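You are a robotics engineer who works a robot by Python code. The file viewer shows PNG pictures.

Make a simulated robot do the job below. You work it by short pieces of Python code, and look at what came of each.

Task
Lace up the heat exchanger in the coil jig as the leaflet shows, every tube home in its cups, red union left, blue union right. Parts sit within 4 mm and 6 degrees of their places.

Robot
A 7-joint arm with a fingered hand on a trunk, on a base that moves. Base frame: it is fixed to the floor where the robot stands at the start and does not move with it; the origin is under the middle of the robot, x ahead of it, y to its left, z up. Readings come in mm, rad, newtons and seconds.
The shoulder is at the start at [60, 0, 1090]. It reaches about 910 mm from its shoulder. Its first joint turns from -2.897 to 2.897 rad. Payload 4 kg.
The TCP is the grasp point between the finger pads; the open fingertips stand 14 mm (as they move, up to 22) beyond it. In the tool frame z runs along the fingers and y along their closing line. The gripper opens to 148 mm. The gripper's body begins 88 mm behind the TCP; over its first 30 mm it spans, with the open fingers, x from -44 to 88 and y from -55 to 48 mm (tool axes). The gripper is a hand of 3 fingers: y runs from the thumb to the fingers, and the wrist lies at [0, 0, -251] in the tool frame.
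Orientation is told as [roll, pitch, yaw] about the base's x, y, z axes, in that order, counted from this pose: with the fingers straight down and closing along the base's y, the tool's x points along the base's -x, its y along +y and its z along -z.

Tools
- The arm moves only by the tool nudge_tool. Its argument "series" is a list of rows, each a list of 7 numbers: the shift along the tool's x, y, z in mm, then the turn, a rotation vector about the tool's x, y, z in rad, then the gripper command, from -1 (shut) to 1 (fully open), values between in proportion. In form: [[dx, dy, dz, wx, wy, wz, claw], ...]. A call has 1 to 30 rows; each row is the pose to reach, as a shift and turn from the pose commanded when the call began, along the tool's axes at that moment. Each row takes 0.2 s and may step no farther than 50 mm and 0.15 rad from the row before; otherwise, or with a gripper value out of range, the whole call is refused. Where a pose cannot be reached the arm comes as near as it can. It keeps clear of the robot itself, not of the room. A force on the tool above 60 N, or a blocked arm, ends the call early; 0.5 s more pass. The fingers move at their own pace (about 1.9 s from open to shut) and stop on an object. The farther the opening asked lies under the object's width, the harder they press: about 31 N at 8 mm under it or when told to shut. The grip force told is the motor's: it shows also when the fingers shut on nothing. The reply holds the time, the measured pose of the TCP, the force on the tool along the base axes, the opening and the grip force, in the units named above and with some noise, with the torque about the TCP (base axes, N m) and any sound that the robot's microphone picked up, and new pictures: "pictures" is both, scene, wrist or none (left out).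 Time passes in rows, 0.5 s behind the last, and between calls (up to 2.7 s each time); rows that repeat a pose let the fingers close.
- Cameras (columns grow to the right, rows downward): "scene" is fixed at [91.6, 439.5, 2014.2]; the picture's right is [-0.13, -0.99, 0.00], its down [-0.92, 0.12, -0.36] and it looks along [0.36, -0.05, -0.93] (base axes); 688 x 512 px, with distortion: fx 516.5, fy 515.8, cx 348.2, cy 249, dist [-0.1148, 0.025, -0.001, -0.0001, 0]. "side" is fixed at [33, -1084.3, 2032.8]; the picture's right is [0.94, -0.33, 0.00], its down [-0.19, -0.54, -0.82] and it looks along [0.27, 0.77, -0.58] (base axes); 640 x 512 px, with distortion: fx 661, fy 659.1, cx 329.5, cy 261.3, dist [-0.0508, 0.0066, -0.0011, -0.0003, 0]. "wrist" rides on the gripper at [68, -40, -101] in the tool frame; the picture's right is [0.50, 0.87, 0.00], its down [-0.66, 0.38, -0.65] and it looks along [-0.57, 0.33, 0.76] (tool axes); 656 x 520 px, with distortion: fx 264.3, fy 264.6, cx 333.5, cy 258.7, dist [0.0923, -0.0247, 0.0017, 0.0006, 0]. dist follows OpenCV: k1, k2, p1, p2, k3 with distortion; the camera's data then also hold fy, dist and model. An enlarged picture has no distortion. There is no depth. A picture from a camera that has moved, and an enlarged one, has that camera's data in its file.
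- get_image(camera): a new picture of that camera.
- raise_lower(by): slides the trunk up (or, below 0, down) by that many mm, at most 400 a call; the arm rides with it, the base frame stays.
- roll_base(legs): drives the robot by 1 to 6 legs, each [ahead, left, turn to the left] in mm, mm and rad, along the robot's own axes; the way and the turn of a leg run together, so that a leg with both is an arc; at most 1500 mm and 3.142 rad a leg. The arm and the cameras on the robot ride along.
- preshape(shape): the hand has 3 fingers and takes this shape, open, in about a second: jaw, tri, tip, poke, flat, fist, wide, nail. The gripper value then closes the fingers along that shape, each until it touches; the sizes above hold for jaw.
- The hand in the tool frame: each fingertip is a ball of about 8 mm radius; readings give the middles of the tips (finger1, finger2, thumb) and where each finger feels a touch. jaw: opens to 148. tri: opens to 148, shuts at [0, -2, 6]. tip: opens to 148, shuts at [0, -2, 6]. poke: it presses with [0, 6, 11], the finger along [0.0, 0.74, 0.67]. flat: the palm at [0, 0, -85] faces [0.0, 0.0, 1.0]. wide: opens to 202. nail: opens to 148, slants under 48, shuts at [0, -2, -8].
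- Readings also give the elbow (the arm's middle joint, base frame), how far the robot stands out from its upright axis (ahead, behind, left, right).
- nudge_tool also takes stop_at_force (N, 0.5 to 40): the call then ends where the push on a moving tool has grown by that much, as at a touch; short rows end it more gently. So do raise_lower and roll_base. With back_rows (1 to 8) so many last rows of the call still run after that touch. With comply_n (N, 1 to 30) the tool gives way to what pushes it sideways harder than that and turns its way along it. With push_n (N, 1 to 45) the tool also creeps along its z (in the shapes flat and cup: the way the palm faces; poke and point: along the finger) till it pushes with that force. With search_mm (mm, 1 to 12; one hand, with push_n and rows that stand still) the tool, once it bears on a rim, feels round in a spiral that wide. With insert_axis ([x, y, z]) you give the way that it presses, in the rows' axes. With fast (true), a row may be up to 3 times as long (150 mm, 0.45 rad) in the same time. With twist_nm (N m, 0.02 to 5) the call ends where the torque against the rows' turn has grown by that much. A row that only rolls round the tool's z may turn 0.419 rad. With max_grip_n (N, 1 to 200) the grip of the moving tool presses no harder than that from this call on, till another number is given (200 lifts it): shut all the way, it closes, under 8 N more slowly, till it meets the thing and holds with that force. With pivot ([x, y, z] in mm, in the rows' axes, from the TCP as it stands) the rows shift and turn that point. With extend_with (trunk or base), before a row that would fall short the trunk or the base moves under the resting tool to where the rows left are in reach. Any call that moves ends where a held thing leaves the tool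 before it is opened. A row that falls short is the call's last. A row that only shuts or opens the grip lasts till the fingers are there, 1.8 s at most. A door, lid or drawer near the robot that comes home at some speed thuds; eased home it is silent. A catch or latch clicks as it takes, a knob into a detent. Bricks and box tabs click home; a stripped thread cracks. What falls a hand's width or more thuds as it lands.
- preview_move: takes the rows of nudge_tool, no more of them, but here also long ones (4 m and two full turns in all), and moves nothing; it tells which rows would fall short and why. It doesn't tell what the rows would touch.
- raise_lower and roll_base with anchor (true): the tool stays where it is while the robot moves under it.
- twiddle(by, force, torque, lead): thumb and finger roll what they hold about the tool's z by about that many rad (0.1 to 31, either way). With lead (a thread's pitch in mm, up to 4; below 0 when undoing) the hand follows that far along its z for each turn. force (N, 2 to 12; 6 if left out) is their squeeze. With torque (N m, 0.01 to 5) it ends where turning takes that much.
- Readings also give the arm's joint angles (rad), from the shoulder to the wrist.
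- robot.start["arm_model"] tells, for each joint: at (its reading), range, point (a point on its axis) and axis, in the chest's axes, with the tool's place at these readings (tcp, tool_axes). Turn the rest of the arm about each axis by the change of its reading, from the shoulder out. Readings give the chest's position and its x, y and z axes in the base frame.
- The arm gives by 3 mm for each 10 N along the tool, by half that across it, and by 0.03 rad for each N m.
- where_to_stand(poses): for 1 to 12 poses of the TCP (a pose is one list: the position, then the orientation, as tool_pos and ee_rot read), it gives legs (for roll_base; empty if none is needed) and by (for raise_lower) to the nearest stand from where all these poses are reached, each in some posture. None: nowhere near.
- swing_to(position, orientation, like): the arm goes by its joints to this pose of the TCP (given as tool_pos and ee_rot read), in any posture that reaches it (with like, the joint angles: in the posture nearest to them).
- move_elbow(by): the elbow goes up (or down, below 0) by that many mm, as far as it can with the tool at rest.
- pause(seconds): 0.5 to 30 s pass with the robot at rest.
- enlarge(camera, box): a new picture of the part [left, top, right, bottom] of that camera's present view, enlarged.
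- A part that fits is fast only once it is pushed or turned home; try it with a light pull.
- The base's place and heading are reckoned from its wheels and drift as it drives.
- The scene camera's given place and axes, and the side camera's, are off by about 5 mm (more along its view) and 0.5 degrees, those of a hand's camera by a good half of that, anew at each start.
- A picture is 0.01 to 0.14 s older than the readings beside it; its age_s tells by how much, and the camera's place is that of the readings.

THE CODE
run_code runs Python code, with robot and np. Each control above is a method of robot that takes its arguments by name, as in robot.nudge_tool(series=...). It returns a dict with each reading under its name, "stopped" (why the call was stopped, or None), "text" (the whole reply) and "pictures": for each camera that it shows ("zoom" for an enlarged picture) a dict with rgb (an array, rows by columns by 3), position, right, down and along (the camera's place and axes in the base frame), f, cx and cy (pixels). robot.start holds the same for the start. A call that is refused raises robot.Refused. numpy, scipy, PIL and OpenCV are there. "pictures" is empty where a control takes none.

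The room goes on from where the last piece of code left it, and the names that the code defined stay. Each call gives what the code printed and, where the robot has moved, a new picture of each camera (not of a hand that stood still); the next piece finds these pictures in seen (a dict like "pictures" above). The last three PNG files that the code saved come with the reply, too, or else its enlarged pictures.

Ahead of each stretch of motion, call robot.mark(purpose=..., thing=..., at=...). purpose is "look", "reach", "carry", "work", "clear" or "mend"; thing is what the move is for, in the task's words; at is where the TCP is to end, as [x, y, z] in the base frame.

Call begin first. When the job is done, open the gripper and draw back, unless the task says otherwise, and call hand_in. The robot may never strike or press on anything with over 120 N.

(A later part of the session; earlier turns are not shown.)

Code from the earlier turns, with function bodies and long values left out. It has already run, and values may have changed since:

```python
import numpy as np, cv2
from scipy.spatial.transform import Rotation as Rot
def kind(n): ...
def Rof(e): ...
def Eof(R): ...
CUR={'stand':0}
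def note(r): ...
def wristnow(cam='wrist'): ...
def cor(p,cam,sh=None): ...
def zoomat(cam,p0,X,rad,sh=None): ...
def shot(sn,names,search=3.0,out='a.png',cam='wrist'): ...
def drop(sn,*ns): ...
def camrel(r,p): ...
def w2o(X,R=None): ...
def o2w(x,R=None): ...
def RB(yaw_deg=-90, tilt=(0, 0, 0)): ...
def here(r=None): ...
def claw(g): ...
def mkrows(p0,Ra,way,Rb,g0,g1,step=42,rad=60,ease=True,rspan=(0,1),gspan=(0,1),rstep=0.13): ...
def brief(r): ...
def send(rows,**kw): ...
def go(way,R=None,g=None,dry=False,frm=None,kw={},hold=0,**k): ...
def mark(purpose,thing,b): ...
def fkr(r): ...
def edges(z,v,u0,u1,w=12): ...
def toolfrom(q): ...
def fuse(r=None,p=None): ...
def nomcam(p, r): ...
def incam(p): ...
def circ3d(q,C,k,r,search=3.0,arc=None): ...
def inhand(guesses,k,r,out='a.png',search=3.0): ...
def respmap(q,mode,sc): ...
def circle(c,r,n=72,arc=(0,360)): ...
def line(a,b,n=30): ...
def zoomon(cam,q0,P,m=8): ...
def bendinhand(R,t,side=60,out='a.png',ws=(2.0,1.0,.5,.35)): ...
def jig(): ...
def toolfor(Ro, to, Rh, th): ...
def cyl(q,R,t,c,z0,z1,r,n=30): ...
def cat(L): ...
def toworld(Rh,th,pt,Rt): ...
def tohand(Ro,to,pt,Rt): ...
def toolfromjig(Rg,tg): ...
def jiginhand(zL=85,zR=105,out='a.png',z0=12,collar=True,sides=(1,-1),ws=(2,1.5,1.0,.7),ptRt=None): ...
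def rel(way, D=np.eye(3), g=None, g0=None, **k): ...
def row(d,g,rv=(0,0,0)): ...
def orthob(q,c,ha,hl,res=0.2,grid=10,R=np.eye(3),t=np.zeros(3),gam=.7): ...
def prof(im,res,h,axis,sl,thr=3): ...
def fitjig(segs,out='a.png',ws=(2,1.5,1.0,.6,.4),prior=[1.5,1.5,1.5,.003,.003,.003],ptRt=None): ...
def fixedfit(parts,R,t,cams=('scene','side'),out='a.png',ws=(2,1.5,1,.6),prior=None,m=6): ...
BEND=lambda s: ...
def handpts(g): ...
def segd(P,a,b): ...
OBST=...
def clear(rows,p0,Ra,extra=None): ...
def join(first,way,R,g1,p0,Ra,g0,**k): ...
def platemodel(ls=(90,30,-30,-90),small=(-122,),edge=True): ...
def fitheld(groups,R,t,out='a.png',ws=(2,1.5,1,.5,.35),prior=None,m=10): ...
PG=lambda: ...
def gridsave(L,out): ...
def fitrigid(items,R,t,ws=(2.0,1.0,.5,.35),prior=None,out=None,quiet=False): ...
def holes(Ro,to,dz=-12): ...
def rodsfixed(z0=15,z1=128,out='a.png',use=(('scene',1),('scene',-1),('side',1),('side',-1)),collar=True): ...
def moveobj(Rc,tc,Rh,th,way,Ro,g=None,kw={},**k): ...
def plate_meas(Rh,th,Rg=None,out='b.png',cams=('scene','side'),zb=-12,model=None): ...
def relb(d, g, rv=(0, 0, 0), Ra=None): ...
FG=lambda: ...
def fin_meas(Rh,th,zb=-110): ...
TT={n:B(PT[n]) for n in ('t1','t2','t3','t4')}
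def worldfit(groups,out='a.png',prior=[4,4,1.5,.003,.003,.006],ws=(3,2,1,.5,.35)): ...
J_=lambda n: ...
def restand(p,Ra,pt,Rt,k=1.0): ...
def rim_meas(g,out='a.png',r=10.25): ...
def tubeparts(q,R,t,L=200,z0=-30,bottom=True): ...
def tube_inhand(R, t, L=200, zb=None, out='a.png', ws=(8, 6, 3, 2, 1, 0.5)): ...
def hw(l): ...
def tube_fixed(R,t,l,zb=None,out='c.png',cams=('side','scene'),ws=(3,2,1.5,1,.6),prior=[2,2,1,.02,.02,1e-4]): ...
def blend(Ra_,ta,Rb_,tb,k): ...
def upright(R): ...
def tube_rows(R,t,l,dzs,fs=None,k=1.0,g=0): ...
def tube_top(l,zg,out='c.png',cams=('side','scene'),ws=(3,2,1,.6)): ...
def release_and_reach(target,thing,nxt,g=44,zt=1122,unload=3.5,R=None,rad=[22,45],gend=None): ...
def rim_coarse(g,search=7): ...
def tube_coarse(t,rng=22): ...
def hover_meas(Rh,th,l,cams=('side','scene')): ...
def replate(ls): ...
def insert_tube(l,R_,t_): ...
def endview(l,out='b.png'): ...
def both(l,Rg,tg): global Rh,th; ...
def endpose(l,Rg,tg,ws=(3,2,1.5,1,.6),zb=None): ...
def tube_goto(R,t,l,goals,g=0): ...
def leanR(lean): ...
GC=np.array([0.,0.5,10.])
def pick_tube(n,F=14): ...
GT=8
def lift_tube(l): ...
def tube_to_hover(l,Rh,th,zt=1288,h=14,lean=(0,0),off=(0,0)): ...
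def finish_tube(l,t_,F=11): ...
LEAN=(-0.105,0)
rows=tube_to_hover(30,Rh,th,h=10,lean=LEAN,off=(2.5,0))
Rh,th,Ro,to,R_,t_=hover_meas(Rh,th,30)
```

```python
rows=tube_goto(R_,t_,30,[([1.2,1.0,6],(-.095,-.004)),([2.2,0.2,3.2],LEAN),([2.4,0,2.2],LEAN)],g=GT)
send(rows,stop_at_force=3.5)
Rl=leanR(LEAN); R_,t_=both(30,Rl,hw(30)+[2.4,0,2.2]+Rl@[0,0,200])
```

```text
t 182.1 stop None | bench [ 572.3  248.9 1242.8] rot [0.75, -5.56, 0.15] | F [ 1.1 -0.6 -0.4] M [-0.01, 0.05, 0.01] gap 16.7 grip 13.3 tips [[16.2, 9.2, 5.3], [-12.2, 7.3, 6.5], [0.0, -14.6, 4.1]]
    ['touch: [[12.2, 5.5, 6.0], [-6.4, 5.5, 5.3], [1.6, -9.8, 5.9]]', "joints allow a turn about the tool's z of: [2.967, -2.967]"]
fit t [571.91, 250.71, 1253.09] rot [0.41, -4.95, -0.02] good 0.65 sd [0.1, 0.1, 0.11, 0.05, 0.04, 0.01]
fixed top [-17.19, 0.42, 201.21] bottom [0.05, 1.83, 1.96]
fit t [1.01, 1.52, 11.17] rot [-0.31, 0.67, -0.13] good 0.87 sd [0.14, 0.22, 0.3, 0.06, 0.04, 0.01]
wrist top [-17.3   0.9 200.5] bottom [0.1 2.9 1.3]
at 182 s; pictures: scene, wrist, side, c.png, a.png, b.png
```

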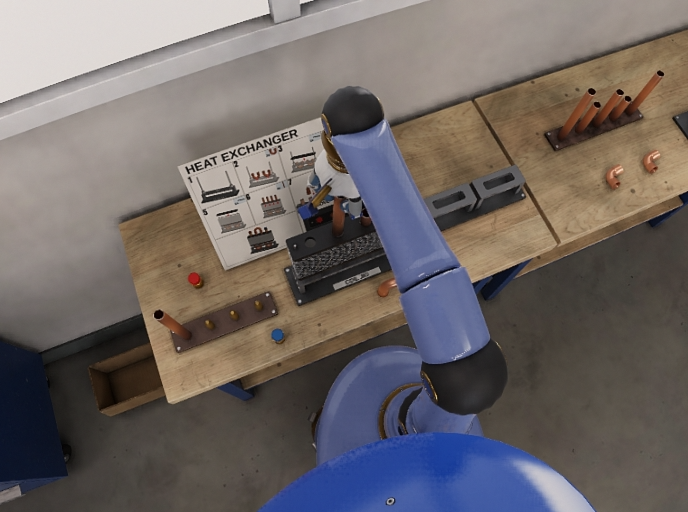

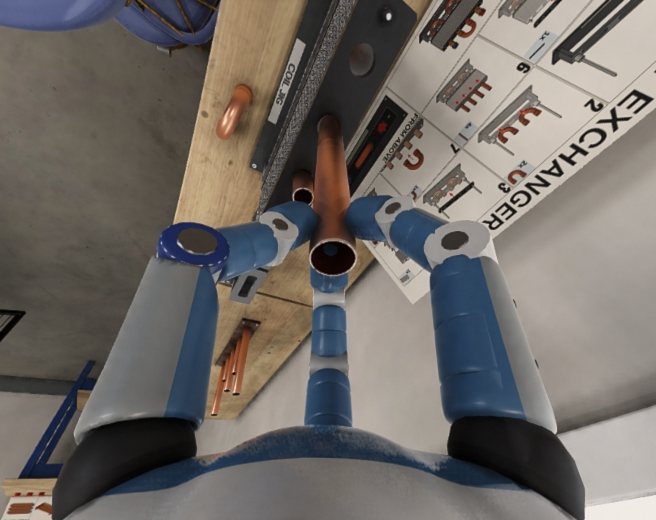

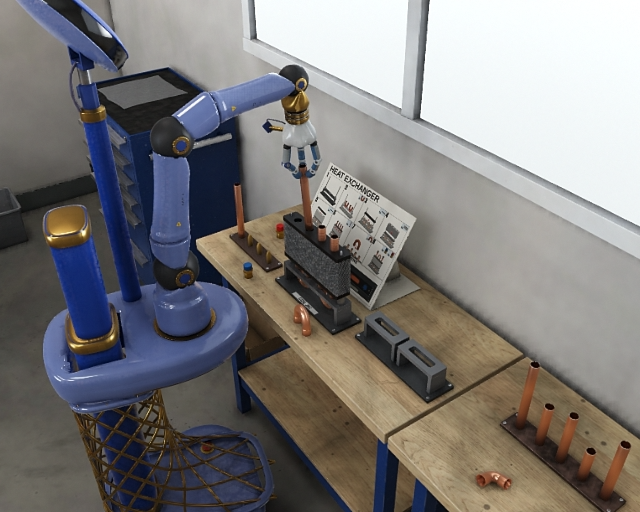

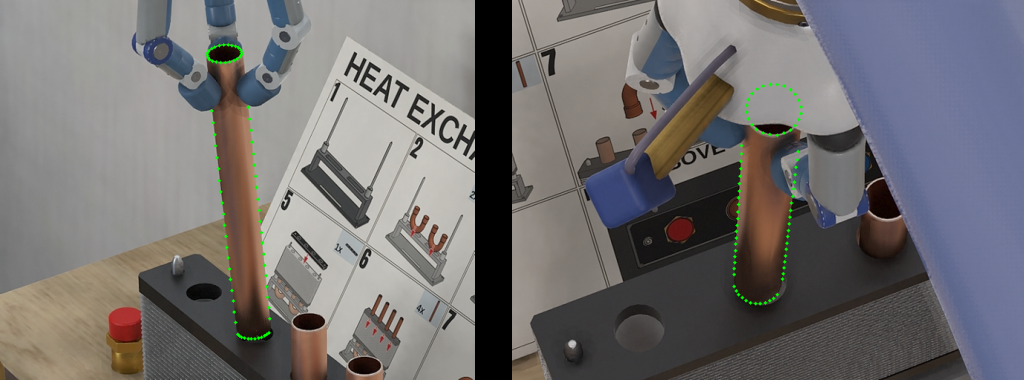

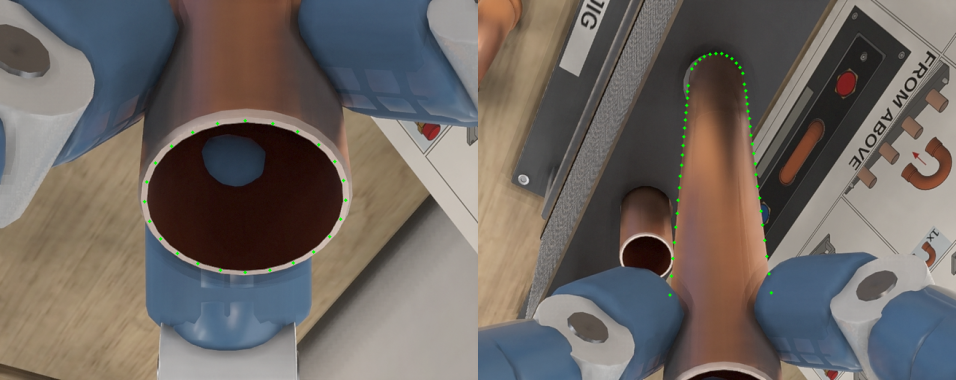

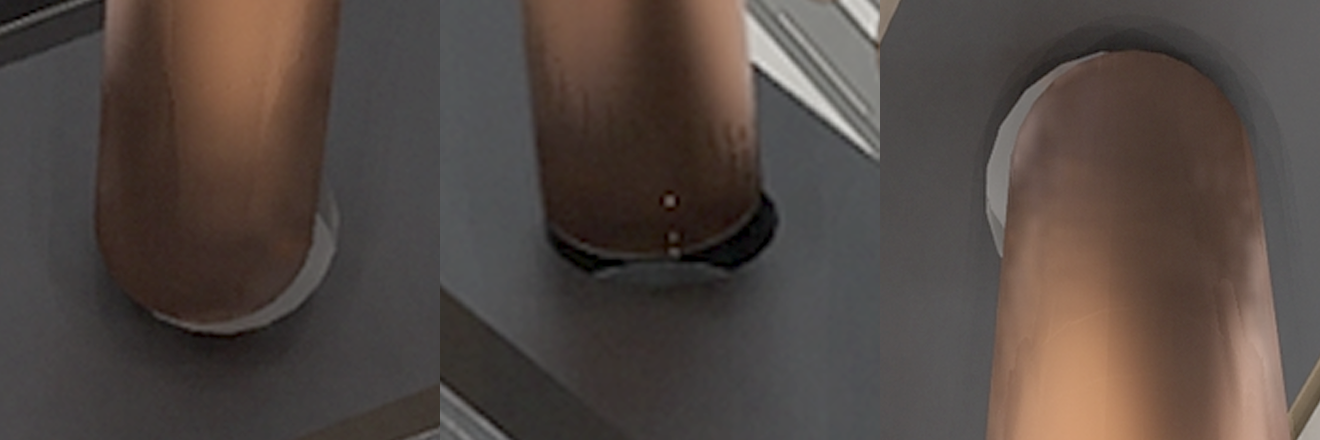

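```python
ln=(R_[0,2],R_[1,2]); print(ln)
rows=tube_goto(R_,t_,30,[([1.4,.7,1.9],ln),([2.2,-.2,1.4],ln),([1.8,-.2,.5],ln),([.8,-.2,0],ln),([-.3,-.2,-.6],ln),([-1.2,-.2,-1.5],ln),([-1.5,-.2,-4.2],ln)],g=GT)
r=send(rows,stop_at_force=3.5)
R_,t_=both(30,R_,t_+[-1,-1.8,-5])
```

```text
(np.float64(-0.08622076563676025), np.float64(-0.0070873003735205204))
t 184.0 stop None | bench [ 571.1  247.2 1237.2] rot [0.75, -5.56, 0.15] | F [ 0.  -1.  -1.3] M [0.03, 0.02, -0.05] gap 17.0 grip 13.9 tips [[16.2, 9.2, 5.3], [-12.2, 7.3, 6.5], [0.0, -14.6, 4.1]]
    ['touch: [[11.3, 6.2, 4.7], [-7.2, 5.8, 6.2], [1.3, -10.0, 5.2]]', "joints allow a turn about the tool's z of: [2.967, -2.967]"]
fit t [569.71, 247.98, 1248.64] rot [0.76, -5.54, -0.03] good 0.54 sd [0.11, 0.11, 0.12, 0.05, 0.05, 0.01]
fixed top [-19.4, -2.31, 196.76] bottom [-0.1, 0.33, -2.29]
fit t [0.83, 1.31, 11.29] rot [-0.06, 0.29, -0.15] good 0.92 sd [0.13, 0.22, 0.29, 0.06, 0.04, 0.01]
wrist top [-19.3  -2.3 196.2] bottom [-0.4  0.2 -2.9]
at 184 s; pictures: scene, wrist, side, c.png, a.png, b.png
```

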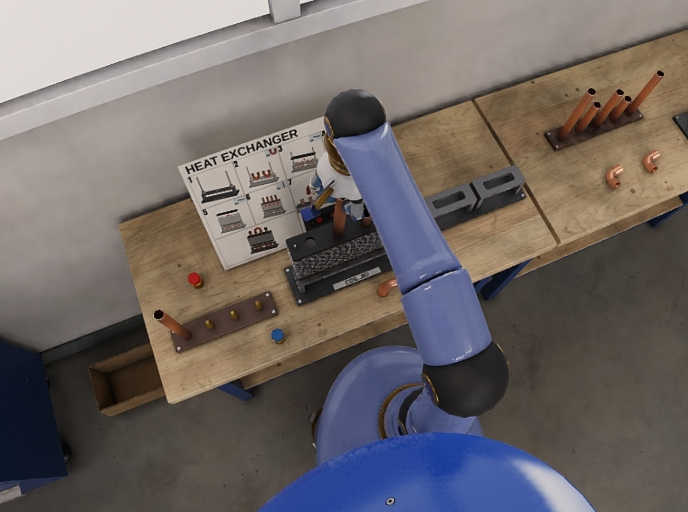

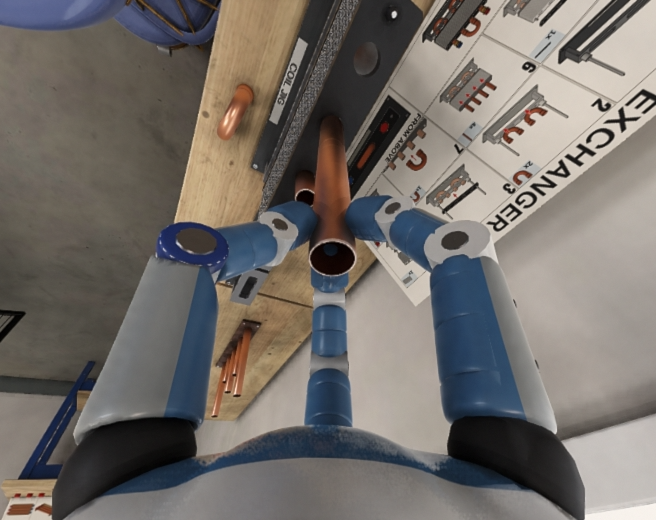

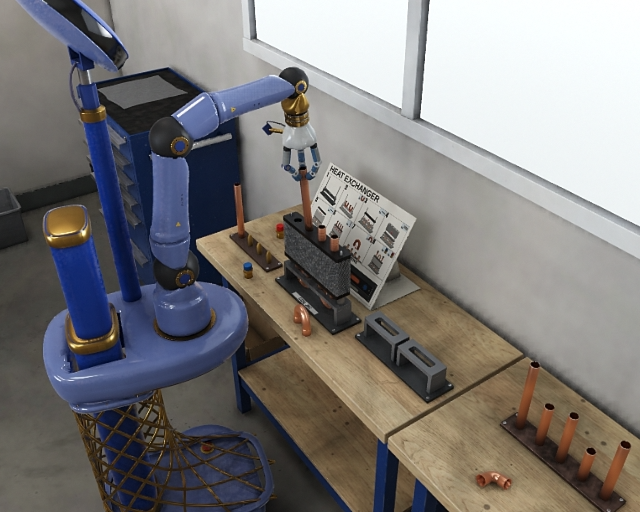

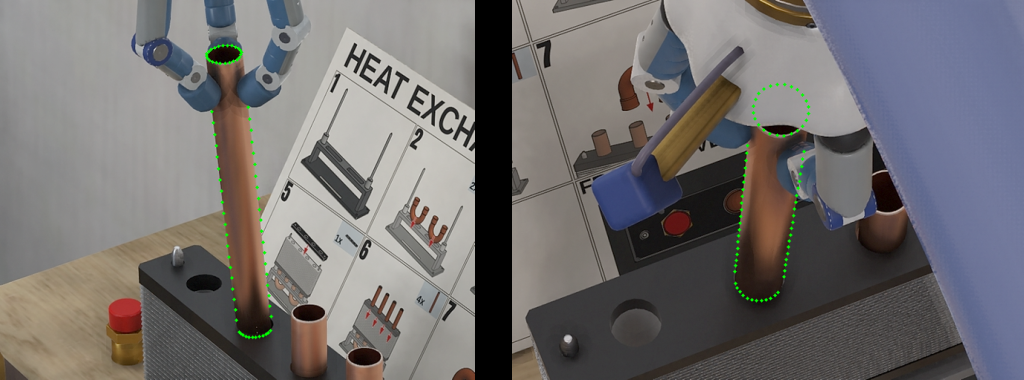

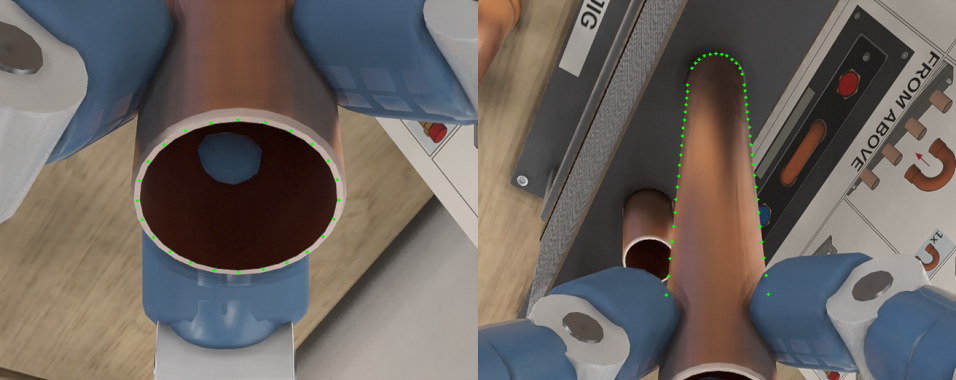

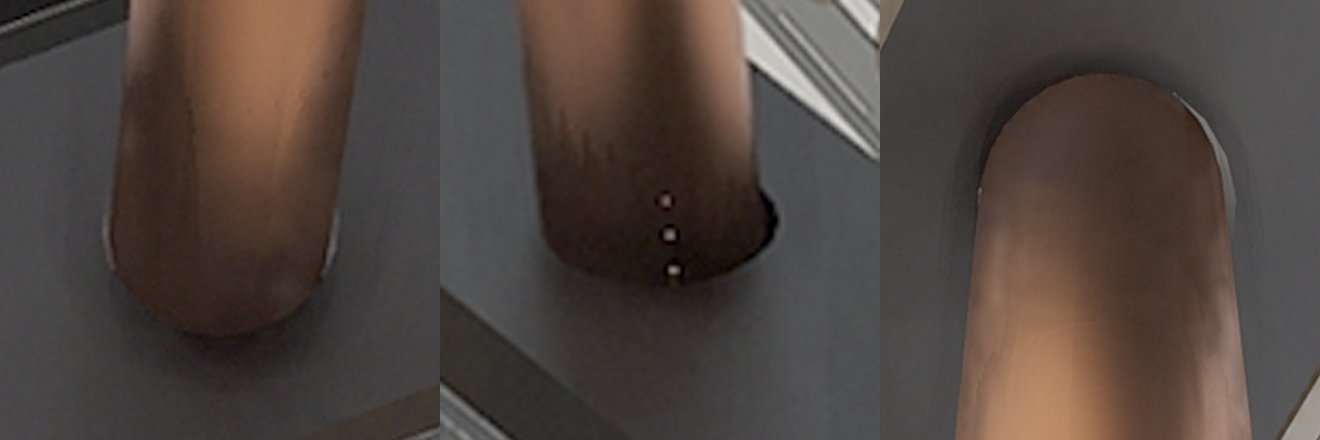

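```python
ln=np.array([R_[0,2],R_[1,2]])
goals=[([-.1,.2,-4],ln*.8),([0,.1,-5.5],ln*.55),([0,0,-7],ln*.3),([0,0,-9],ln*.1),([0,0,-12],ln*0)]+[([0,0,-z],(0,0)) for z in np.arange(17,70,5.)]
p0=fuse()[0]
r=send(tube_goto(R_,t_,30,goals,g=GT),stop_at_force=5)
ztop=(t_-hw(30))[2]-(p0[2]-fuse()[0][2]); print(ztop)
R_,t_=tube_fixed(np.eye(3),hw(30)+[0,0,ztop],30,zb=min(196,ztop-5),ws=(3,2,1.5,1,.6),prior=[1.5,1.5,1,.004,.004,1e-4])
```

```text
t 187.7 stop None | bench [ 589.1  249.6 1172.5] rot [-0.06, -0.11, 0.19] | F [-0.4 -0.6 -1.5] M [0.03, -0.01, -0.04] gap 16.7 grip 13.9 tips [[15.9, 9.5, 4.5], [-12.2, 7.3, 6.5], [0.7, -14.8, 5.9]]
    ['touch: [[12.1, 5.9, 4.8], [-7.2, 4.8, 6.2], [2.0, -9.6, 4.4]]', "joints allow a turn about the tool's z of: [2.967, -2.967]"]
132.83275939890973
fit t [589.08, 251.07, 1184.42] rot [0.0, -0.13, -0.0] good 0.69 sd [0.12, 0.1, 0.15, 0.08, 0.1, 0.01]
fixed top [-0.03, 0.78, 132.54] bottom [0.43, 0.79, -67.46]
at 188 s; pictures: scene, wrist, side, c.png
```

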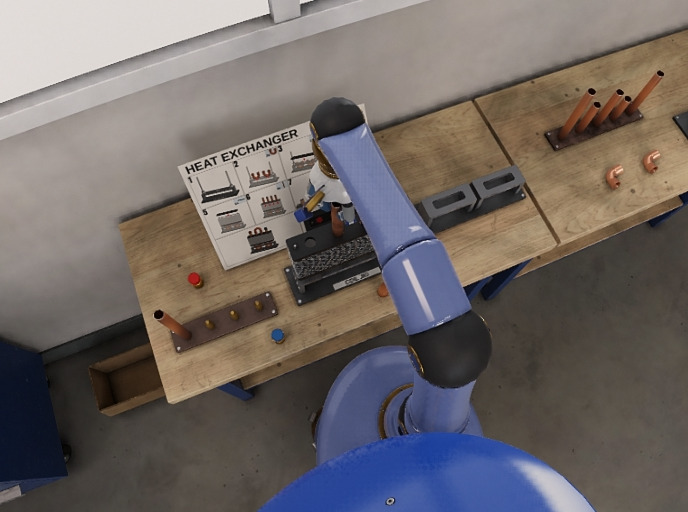

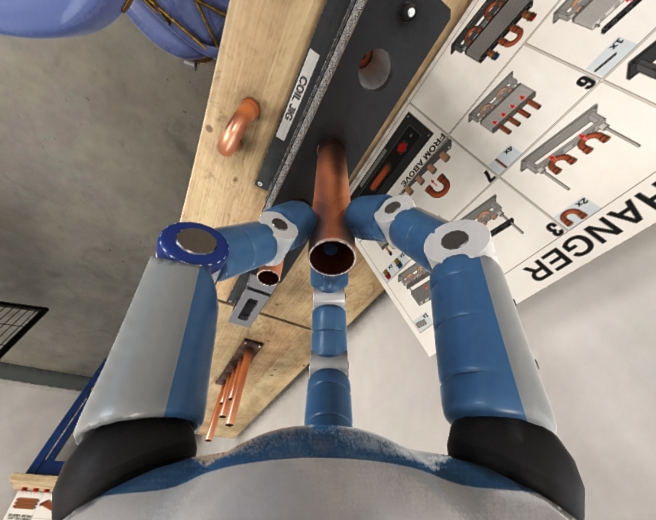

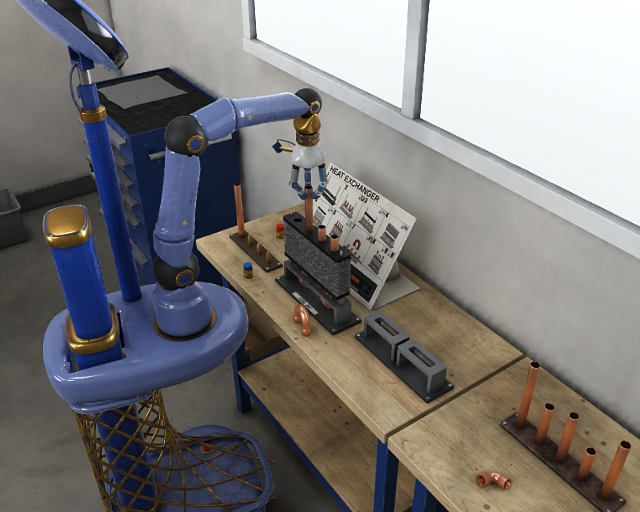

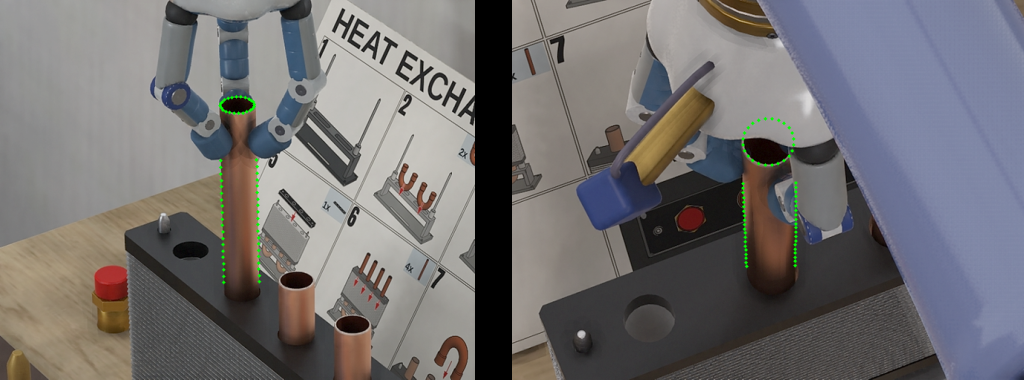

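```python
p0,Ra=fuse(); g=CUR['g']; CUR['g']=0; CUR['gh']=20
print(clear([relb([0,0,-z],GT,Ra=Ra) for z in (30,60,93,97)],p0,Ra)); CUR['gh']=44;print(clear([relb([0,0,-z],GT,Ra=Ra) for z in (30,60,93,97)],p0,Ra)); CUR['g']=g; CUR['gh']=20
print(rim_meas(rim_coarse(th,4)))
```

```text
{'rodL': 52.3, 'rodR': 103.7, 'topbend': 199.8, 'leaf': 186.2, 'sill': 229.9, 't1_': 326.3, 'in-90': 61.2, 'in-30': 10.9}
{'rodL': 46.5, 'rodR': 99.4, 'topbend': 196.2, 'leaf': 181.4, 'sill': 229.9, 't1_': 326.3, 'in-90': 57.3, 'in-30': 7.4}
fit t [0.73, 1.18, 10.88] rot [-0.02, 0.0, 0.0] good 1.0 sd [0.18, 0.3, 0.4, 0.22, 0.22, 0.01]
[ 0.7  1.2 10.9]
at 188 s; pictures: a.png
```

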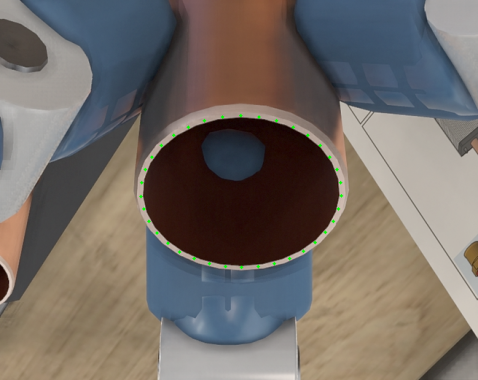

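```python
print(finish_tube(30,t_,F=8))
print(rim_meas(rim_coarse(th,5)))
```

```text
t 192.7 stop stopped in row 21: the force on the tool changed by as much as was asked; the commanded pose now lies on the row's line, as far along as the tool got | bench [ 588.9  249.3 1080.4] rot [-0.06, -0.11, 0.19] | F [ 0.5 -0.4  2.4] M [0.01, 0.02, 0.02] gap 16.8 grip 13.6 tips [[15.9, 9.5, 4.5], [-12.2, 7.3, 6.5], [0.3, -14.0, 4.2]]
    ['touch: [[12.0, 5.8, 4.6], [-7.1, 5.3, 6.6], [1.8, -10.0, 4.9]]', "joints allow a turn about the tool's z of: [2.967, -2.967]", "stopped in row 21: the force on the tool changed by as much as was asked; the commanded pose now lies on the row's line, as far along as the tool got"]
fit t [588.9, 250.5, 1091.62] rot [0.0, -0.0, -0.0] good 0.61 sd [0.16, 0.16, 0.19, 0.11, 0.11, 0.01]
top 30 [-0.2, 0.2, 39.75]
True
fit t [0.74, 1.12, 11.22] rot [-0.02, 0.02, -0.0] good 1.0 sd [0.18, 0.31, 0.4, 0.22, 0.22, 0.01]
[ 0.7  1.1 11.2]
at 193 s; pictures: scene, wrist, side, b.png, a.png
```

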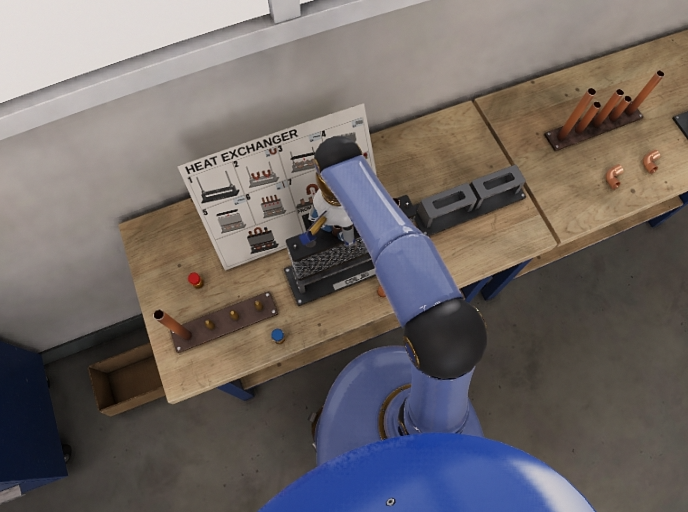

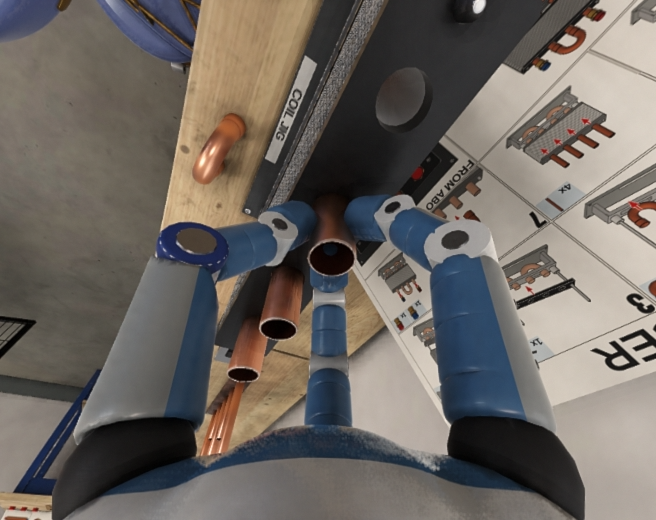

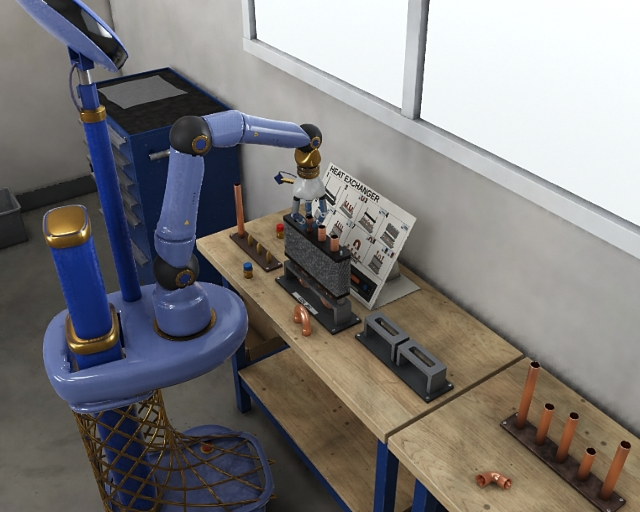

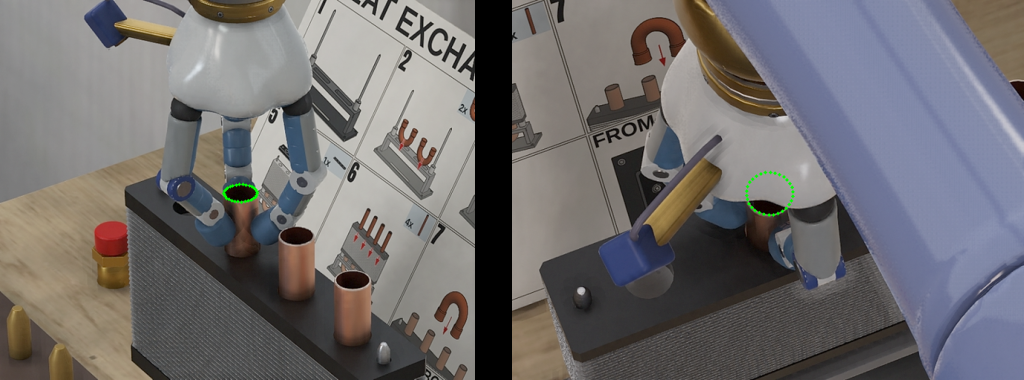

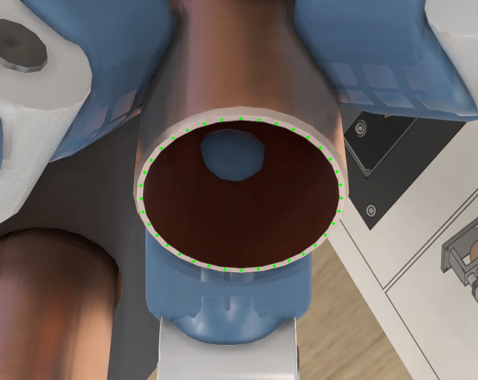

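```python
print(OBST['in-30'],OBST['t1_'])
OBST['in30']=(hw(30)+[0,0,0],hw(30)+[0,0,39.8-(39.8-(OBST['in-30'][1][2]-hw(-30)[2]))],OBST['in-30'][2])
r=release_and_reach([TT['t1']-GC+[0,0,36]],'tube','tube',unload=1.5)
print(tube_top(30,39.8))
```

```text
(array([ 589. ,  190.2, 1051.9]), array([ 589. ,  190.2, 1080.9]), 11) (array([568.9, 639.9, 827.8]), array([ 568.9,  639.9, 1016.8]), 11)
t 194.6 stop None | bench [ 589.7  248.7 1082.3] rot [-0.06, -0.23, 0.19] | F [ 0.9 -0.   0.5] M [0.03, 0.01, 0.01] gap 43.8 grip 0.2 tips [[25.8, 14.9, 6.2], [-25.5, 15.4, 6.0], [0.4, -30.5, 6.2]]
    ["joints allow a turn about the tool's z of: [2.967, -2.967]"]
14 {'rodL': 39.5, 'rodR': 102.9, 'topbend': 205.9, 'leaf': 185.8, 'sill': 231.9, 't1_': 21.3, 'in-90': 60.5, 'in-30': 10.7, 'in30': 7.5}
t 197.8 stop None | bench [ 568.4  641.4 1053.7] rot [-0.17, -0.11, 0.19] | F [-0.1  0.2  0.1] M [0.0, -0.02, 0.01] gap 43.9 grip 0.0 tips [[25.8, 14.9, 6.2], [-25.5, 15.4, 6.0], [0.4, -30.5, 6.2]]
    ["joints allow a turn about the tool's z of: [2.269, -4.363]"]
fit t [588.72, 250.74, 1091.74] rot [0.0, -0.0, -0.0] good 0.81 sd [0.12, 0.09, 0.17, 0.11, 0.11, 0.01]
top 30 [-0.38, 0.44, 39.87]
[ 588.7  250.7 1091.7]
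at 198 s; pictures: scene, wrist, side, c.png
```

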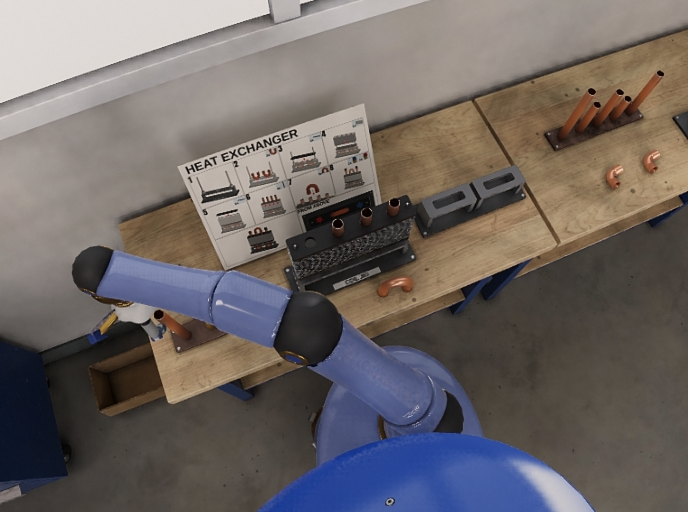

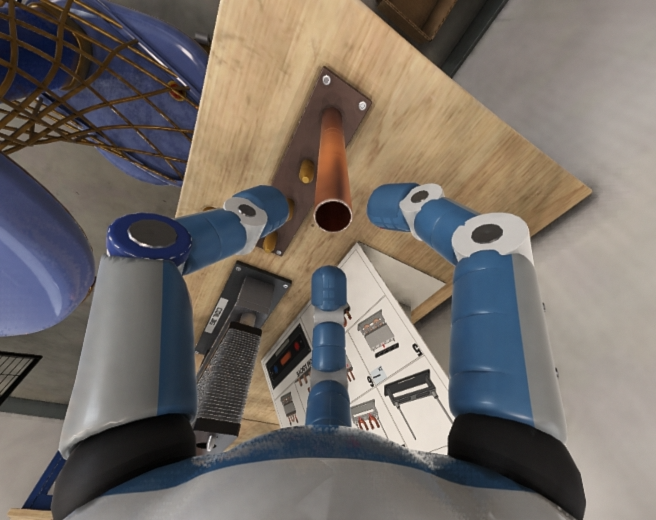

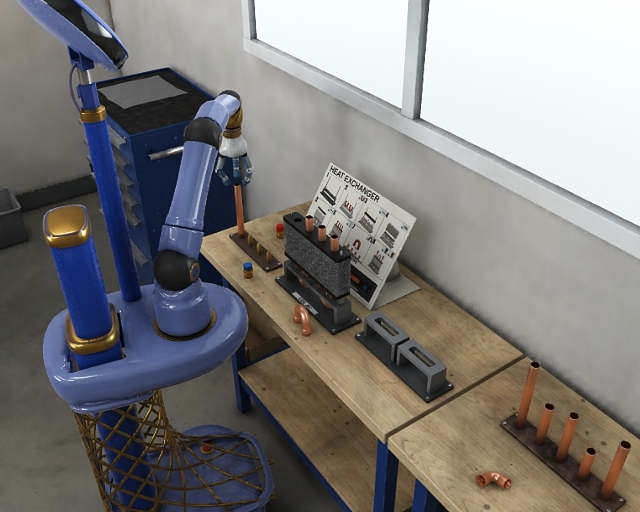

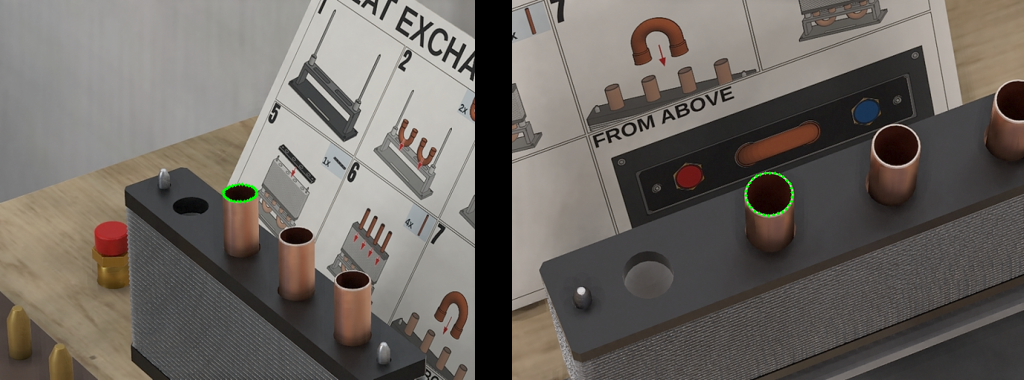

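```python
mark('reach','tube',TT['t1']-GC)
t=pick_tube('t1'); print(t)
```

```text
fit t [2.19, -0.35, -27.28] rot [-0.01, 0.01, 0.0] good 1.0 sd [0.17, 0.28, 0.52, 0.22, 0.22, 0.01]
t 199.0 stop None | bench [ 569.3  638.7 1016.2] rot [-0.17, 0.29, -0.22] | F [ 0.8 -0.  -0.1] M [-0.01, -0.03, 0.02] gap 43.9 grip 0.0 tips [[25.8, 14.9, 6.2], [-25.5, 15.4, 6.0], [0.4, -30.5, 6.2]]
    ["joints allow a turn about the tool's z of: [2.443, -4.363]"]
fit t [0.5, 2.11, 11.0] rot [-0.02, -0.02, -0.0] good 1.0 sd [0.17, 0.29, 0.39, 0.22, 0.22, 0.01]
rest [0.5 1.6 0. ]
t 200.0 stop None | bench [ 570.3  638.5 1016. ] rot [-0.17, 0.29, -0.1] | F [0.3 0.7 0.7] M [0.02, 0.0, -0.02] gap 20.5 grip 9.9 tips [[15.2, 8.8, 4.9], [-14.2, 6.9, 5.1], [0.1, -16.4, 5.1]]
    ['mean force: [0.11, 0.1, 0.21]', 'touch: [[11.6, 5.3, 4.5], [-7.6, 5.7, 5.2], [1.5, -10.5, 4.4]]', "joints allow a turn about the tool's z of: [2.443, -4.363]"]
fit t [0.25, -0.34, 12.7] rot [-0.02, -0.03, -0.0] good 1.0 sd [0.17, 0.31, 0.4, 0.22, 0.22, 0.01]
[ 0.2 -0.3 12.7]
at 200 s; pictures: scene, wrist, side, a.png
```

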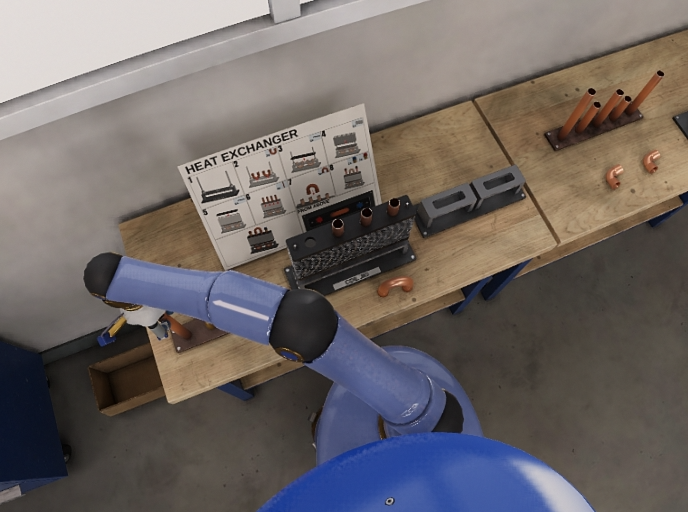

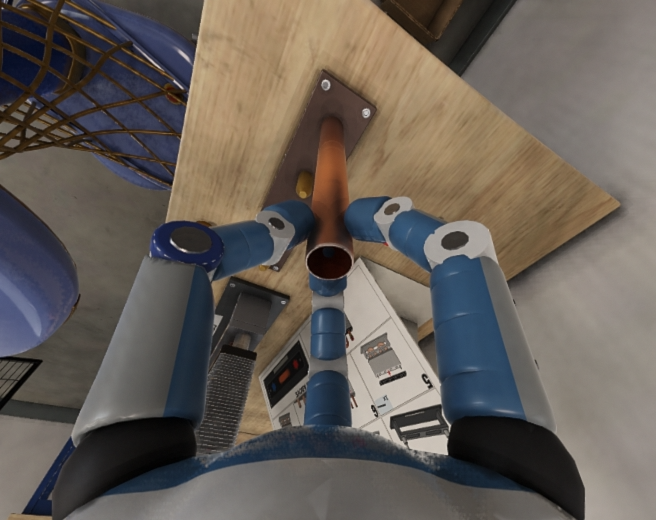

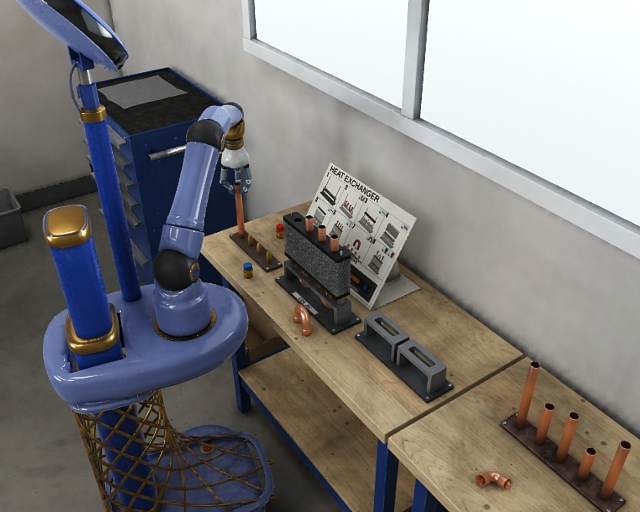

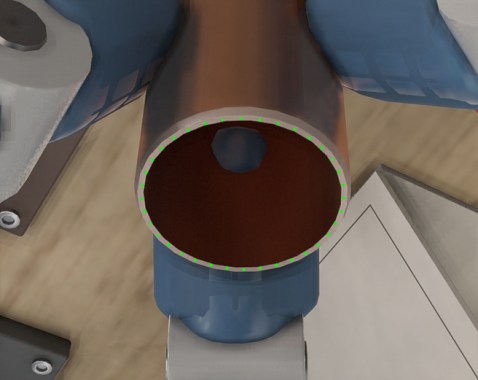

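```python
OBST.pop('t1_')
Rh,th=lift_tube(90)
print(th, np.degrees(Rot.from_matrix(Rh).as_rotvec()))
```

```text
fit t [0.25, -0.34, 12.7] rot [-0.02, -0.03, -0.0] good 1.0 sd [0.17, 0.31, 0.4, 0.22, 0.22, 0.01]
d [-0.2  0.5 -0. ]
t 202.0 stop None | bench [ 570.7  640.9 1127.2] rot [-0.17, 0.29, -0.22] | F [ 0.1 -0.3 -1. ] M [-0.03, 0.02, 0.0] gap 20.8 grip 14.4 tips [[15.2, 8.8, 4.9], [-12.1, 7.2, 4.6], [0.1, -16.4, 5.1]]
    ['touch: [[10.9, 6.4, 5.6], [-8.0, 6.2, 4.0], [1.4, -12.1, 5.3]]', "joints allow a turn about the tool's z of: [2.269, -4.189]"]
fit t [-0.06, 1.53, 14.04] rot [-0.08, -0.02, 0.0] good 0.99 sd [0.2, 0.36, 0.46, 0.22, 0.22, 0.01]
fit t [0.24, 1.0, 13.31] rot [-1.65, -0.2, 0.0] good 0.95 sd [0.13, 0.22, 0.28, 0.05, 0.04, 0.01]
[ 0.2  1.  13.3] [-1.7 -0.2  0. ]
at 202 s; pictures: scene, wrist, side, a.png
```

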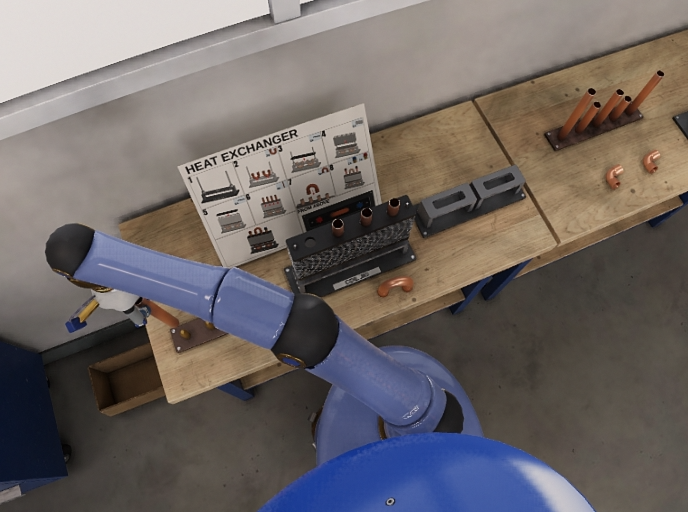

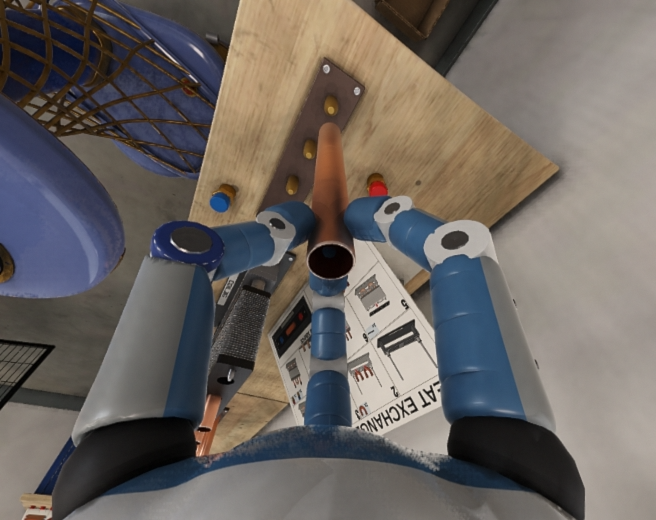

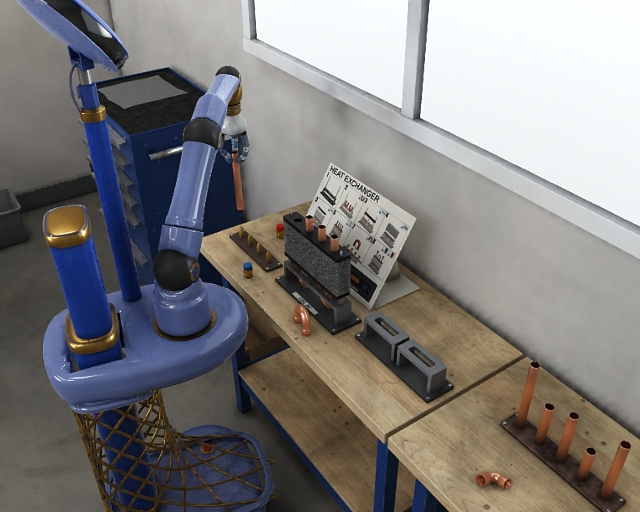

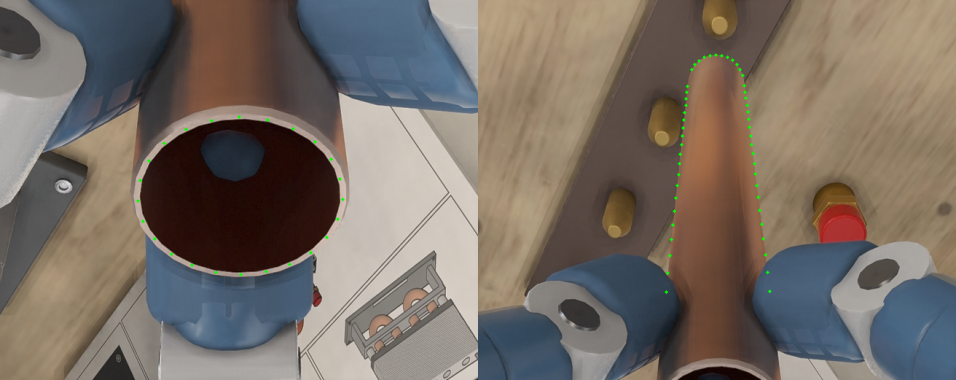

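```python
Rhp=Rot.from_rotvec(np.radians([0.9,1.2,0])).as_matrix()@Rh
rows=tube_to_hover(90,Rhp,th,h=8,lean=(-.1,0),off=(2.3,0))
pv=robot.preview_move(series=rows)['text']; print(pv)
if 'every row' in pv:
    send(rows)
    Rh,th,Ro,to,R_,t_=hover_meas(Rhp,th,90)
    endview(90)
```

```text
15 {'rodL': 17.6, 'rodR': 197.5, 'topbend': 231.5, 'leaf': 193.4, 'sill': 247.7, 'in-90': 158.4, 'in-30': 98.1, 'in30': 38.0}
would fall short: row 4, 5, 6 (row 4: joint 6 at its end (1 is at the shoulder); short by 35.0 mm and 0.0 rad; another posture of the arm reaches the last pose; with extend_with the robot looks for a place from which the rows are in reach)
fingertips at the last pose, as now bent (base frame): [[478.0, 466.0, 1243.0], [483.0, 438.0, 1243.0], [458.0, 445.0, 1240.0]]
at 202 s; pictures: scene, wrist, side
```

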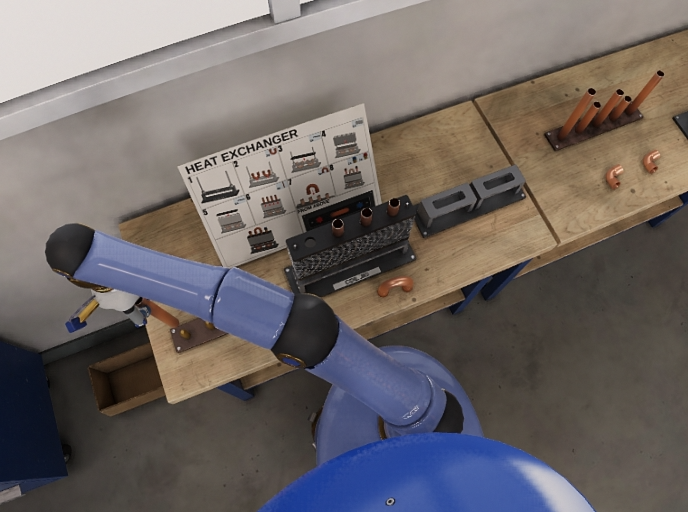

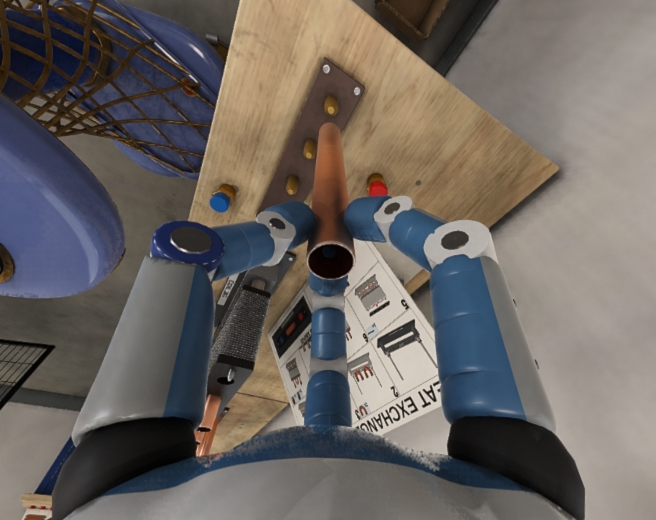

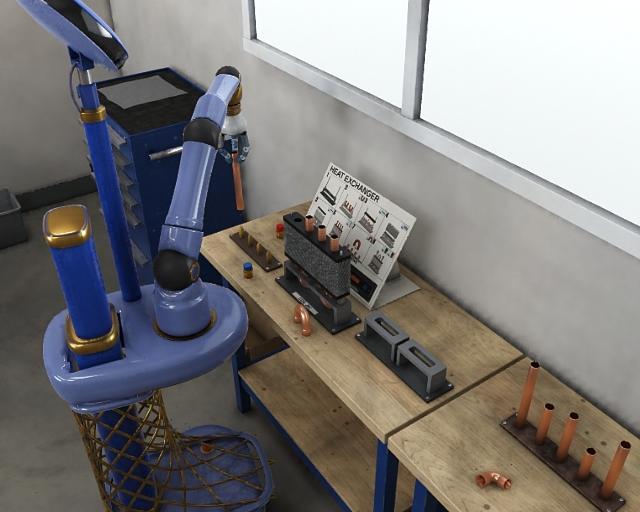

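```python
p0,Ra=fuse(); Rl=leanR((-.1,0)); top=hw(90)+[2.3,0,8]+Rl@[0,0,200]; pt,Rt=toolfor(Rl,top,Rhp,th)
way=[[570,450,1284],[pt[0],pt[1],1284],pt]
ex=np.array([list(RB().T@(th+Rh@[0,0,-z]))+[11] for z in np.linspace(0,189,20)])
OBST['stackL']=(hw(128)+[0,0,-20],hw(128)+[0,0,-200],28)
g=CUR['g']; CUR['g']=0; CUR['gh']=20
rows=mkrows(p0,Ra,way,Rt,GT,GT,rad=[55,22],step=40,rspan=(0,.8)); print(len(rows),clear(rows,p0,Ra,ex)); CUR['g']=g
pv=robot.preview_move(series=rows)['text']; print(pv)
if 'every row' in pv:
    send(rows)
    Rh,th,Ro,to,R_,t_=hover_meas(Rhp,th,90)
    endview(90)
```

```text
Traceback (most recent call last):
  File "code115", line 4, in <module>
    OBST['stackL']=(hw(128)+[0,0,-20],hw(128)+[0,0,-200],28)
                    ~~^^^^^
  File "code78", line 1, in hw
    def hw(l): return tJ+RJ@HOLE[l]
                            ~~~~^^^
KeyError: 128
at 202 s; pictures: none, as the robot has not moved
```

```python
OBST['stackL']=(hw(90)+[0,20,-30],hw(90)+[0,20,-200],30)
g=CUR['g']; CUR['g']=0; CUR['gh']=20
rows=mkrows(p0,Ra,way,Rt,GT,GT,rad=[55,22],step=40,rspan=(0,.8)); cl=clear(rows,p0,Ra,ex); print(len(rows),cl); CUR['g']=g
pv=robot.preview_move(series=rows)['text']; print(pv)
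if 'every row' in pv and cl['rodL']>12:
    send(rows)
    Rh,th,Ro,to,R_,t_=hover_meas(Rhp,th,90)
    endview(90)
```

```text
13 {'rodL': 21.0, 'rodR': 194.7, 'topbend': 231.8, 'leaf': 183.6, 'sill': 248.4, 'in-90': 155.5, 'in-30': 95.2, 'in30': 35.3, 'stackL': 13.7}
every row is in reach
fingertips at the last pose, as now bent (base frame): [[478.0, 466.0, 1243.0], [483.0, 438.0, 1243.0], [458.0, 445.0, 1240.0]]
t 205.0 stop None | bench [ 574.9  309.7 1246.3] rot [0.7, -6.47, 0.15] | F [ 0.8  0.1 -0.5] M [-0.01, -0.02, -0.01] gap 20.4 grip 13.5 tips [[16.0, 8.0, 5.8], [-12.1, 7.2, 4.6], [0.1, -16.4, 5.1]]
    ['touch: [[11.5, 6.0, 5.7], [-8.2, 5.9, 3.6], [0.5, -10.6, 5.5]]', "joints allow a turn about the tool's z of: [2.793, -3.142]"]
fit t [0.56, 0.88, 13.37] rot [-0.07, 0.02, 0.0] good 1.0 sd [0.2, 0.34, 0.44, 0.22, 0.22, 0.01]
fit t [0.6, 0.82, 13.3] rot [-0.96, 0.58, 0.01] good 0.95 sd [0.13, 0.23, 0.29, 0.06, 0.04, 0.01]
wrist top [-16.    0.2 207.1] bottom [ 4.5 -0.5  8.1]
fit t [575.33, 316.0, 1259.37] rot [-2.14, -5.09, 0.24] good 0.44 sd [0.13, 0.11, 0.15, 0.05, 0.05, 0.01]
fixed top [-13.81, 5.71, 207.52] bottom [3.93, -1.71, 8.45]
at 205 s; pictures: scene, wrist, side, a.png, c.png, b.png
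```

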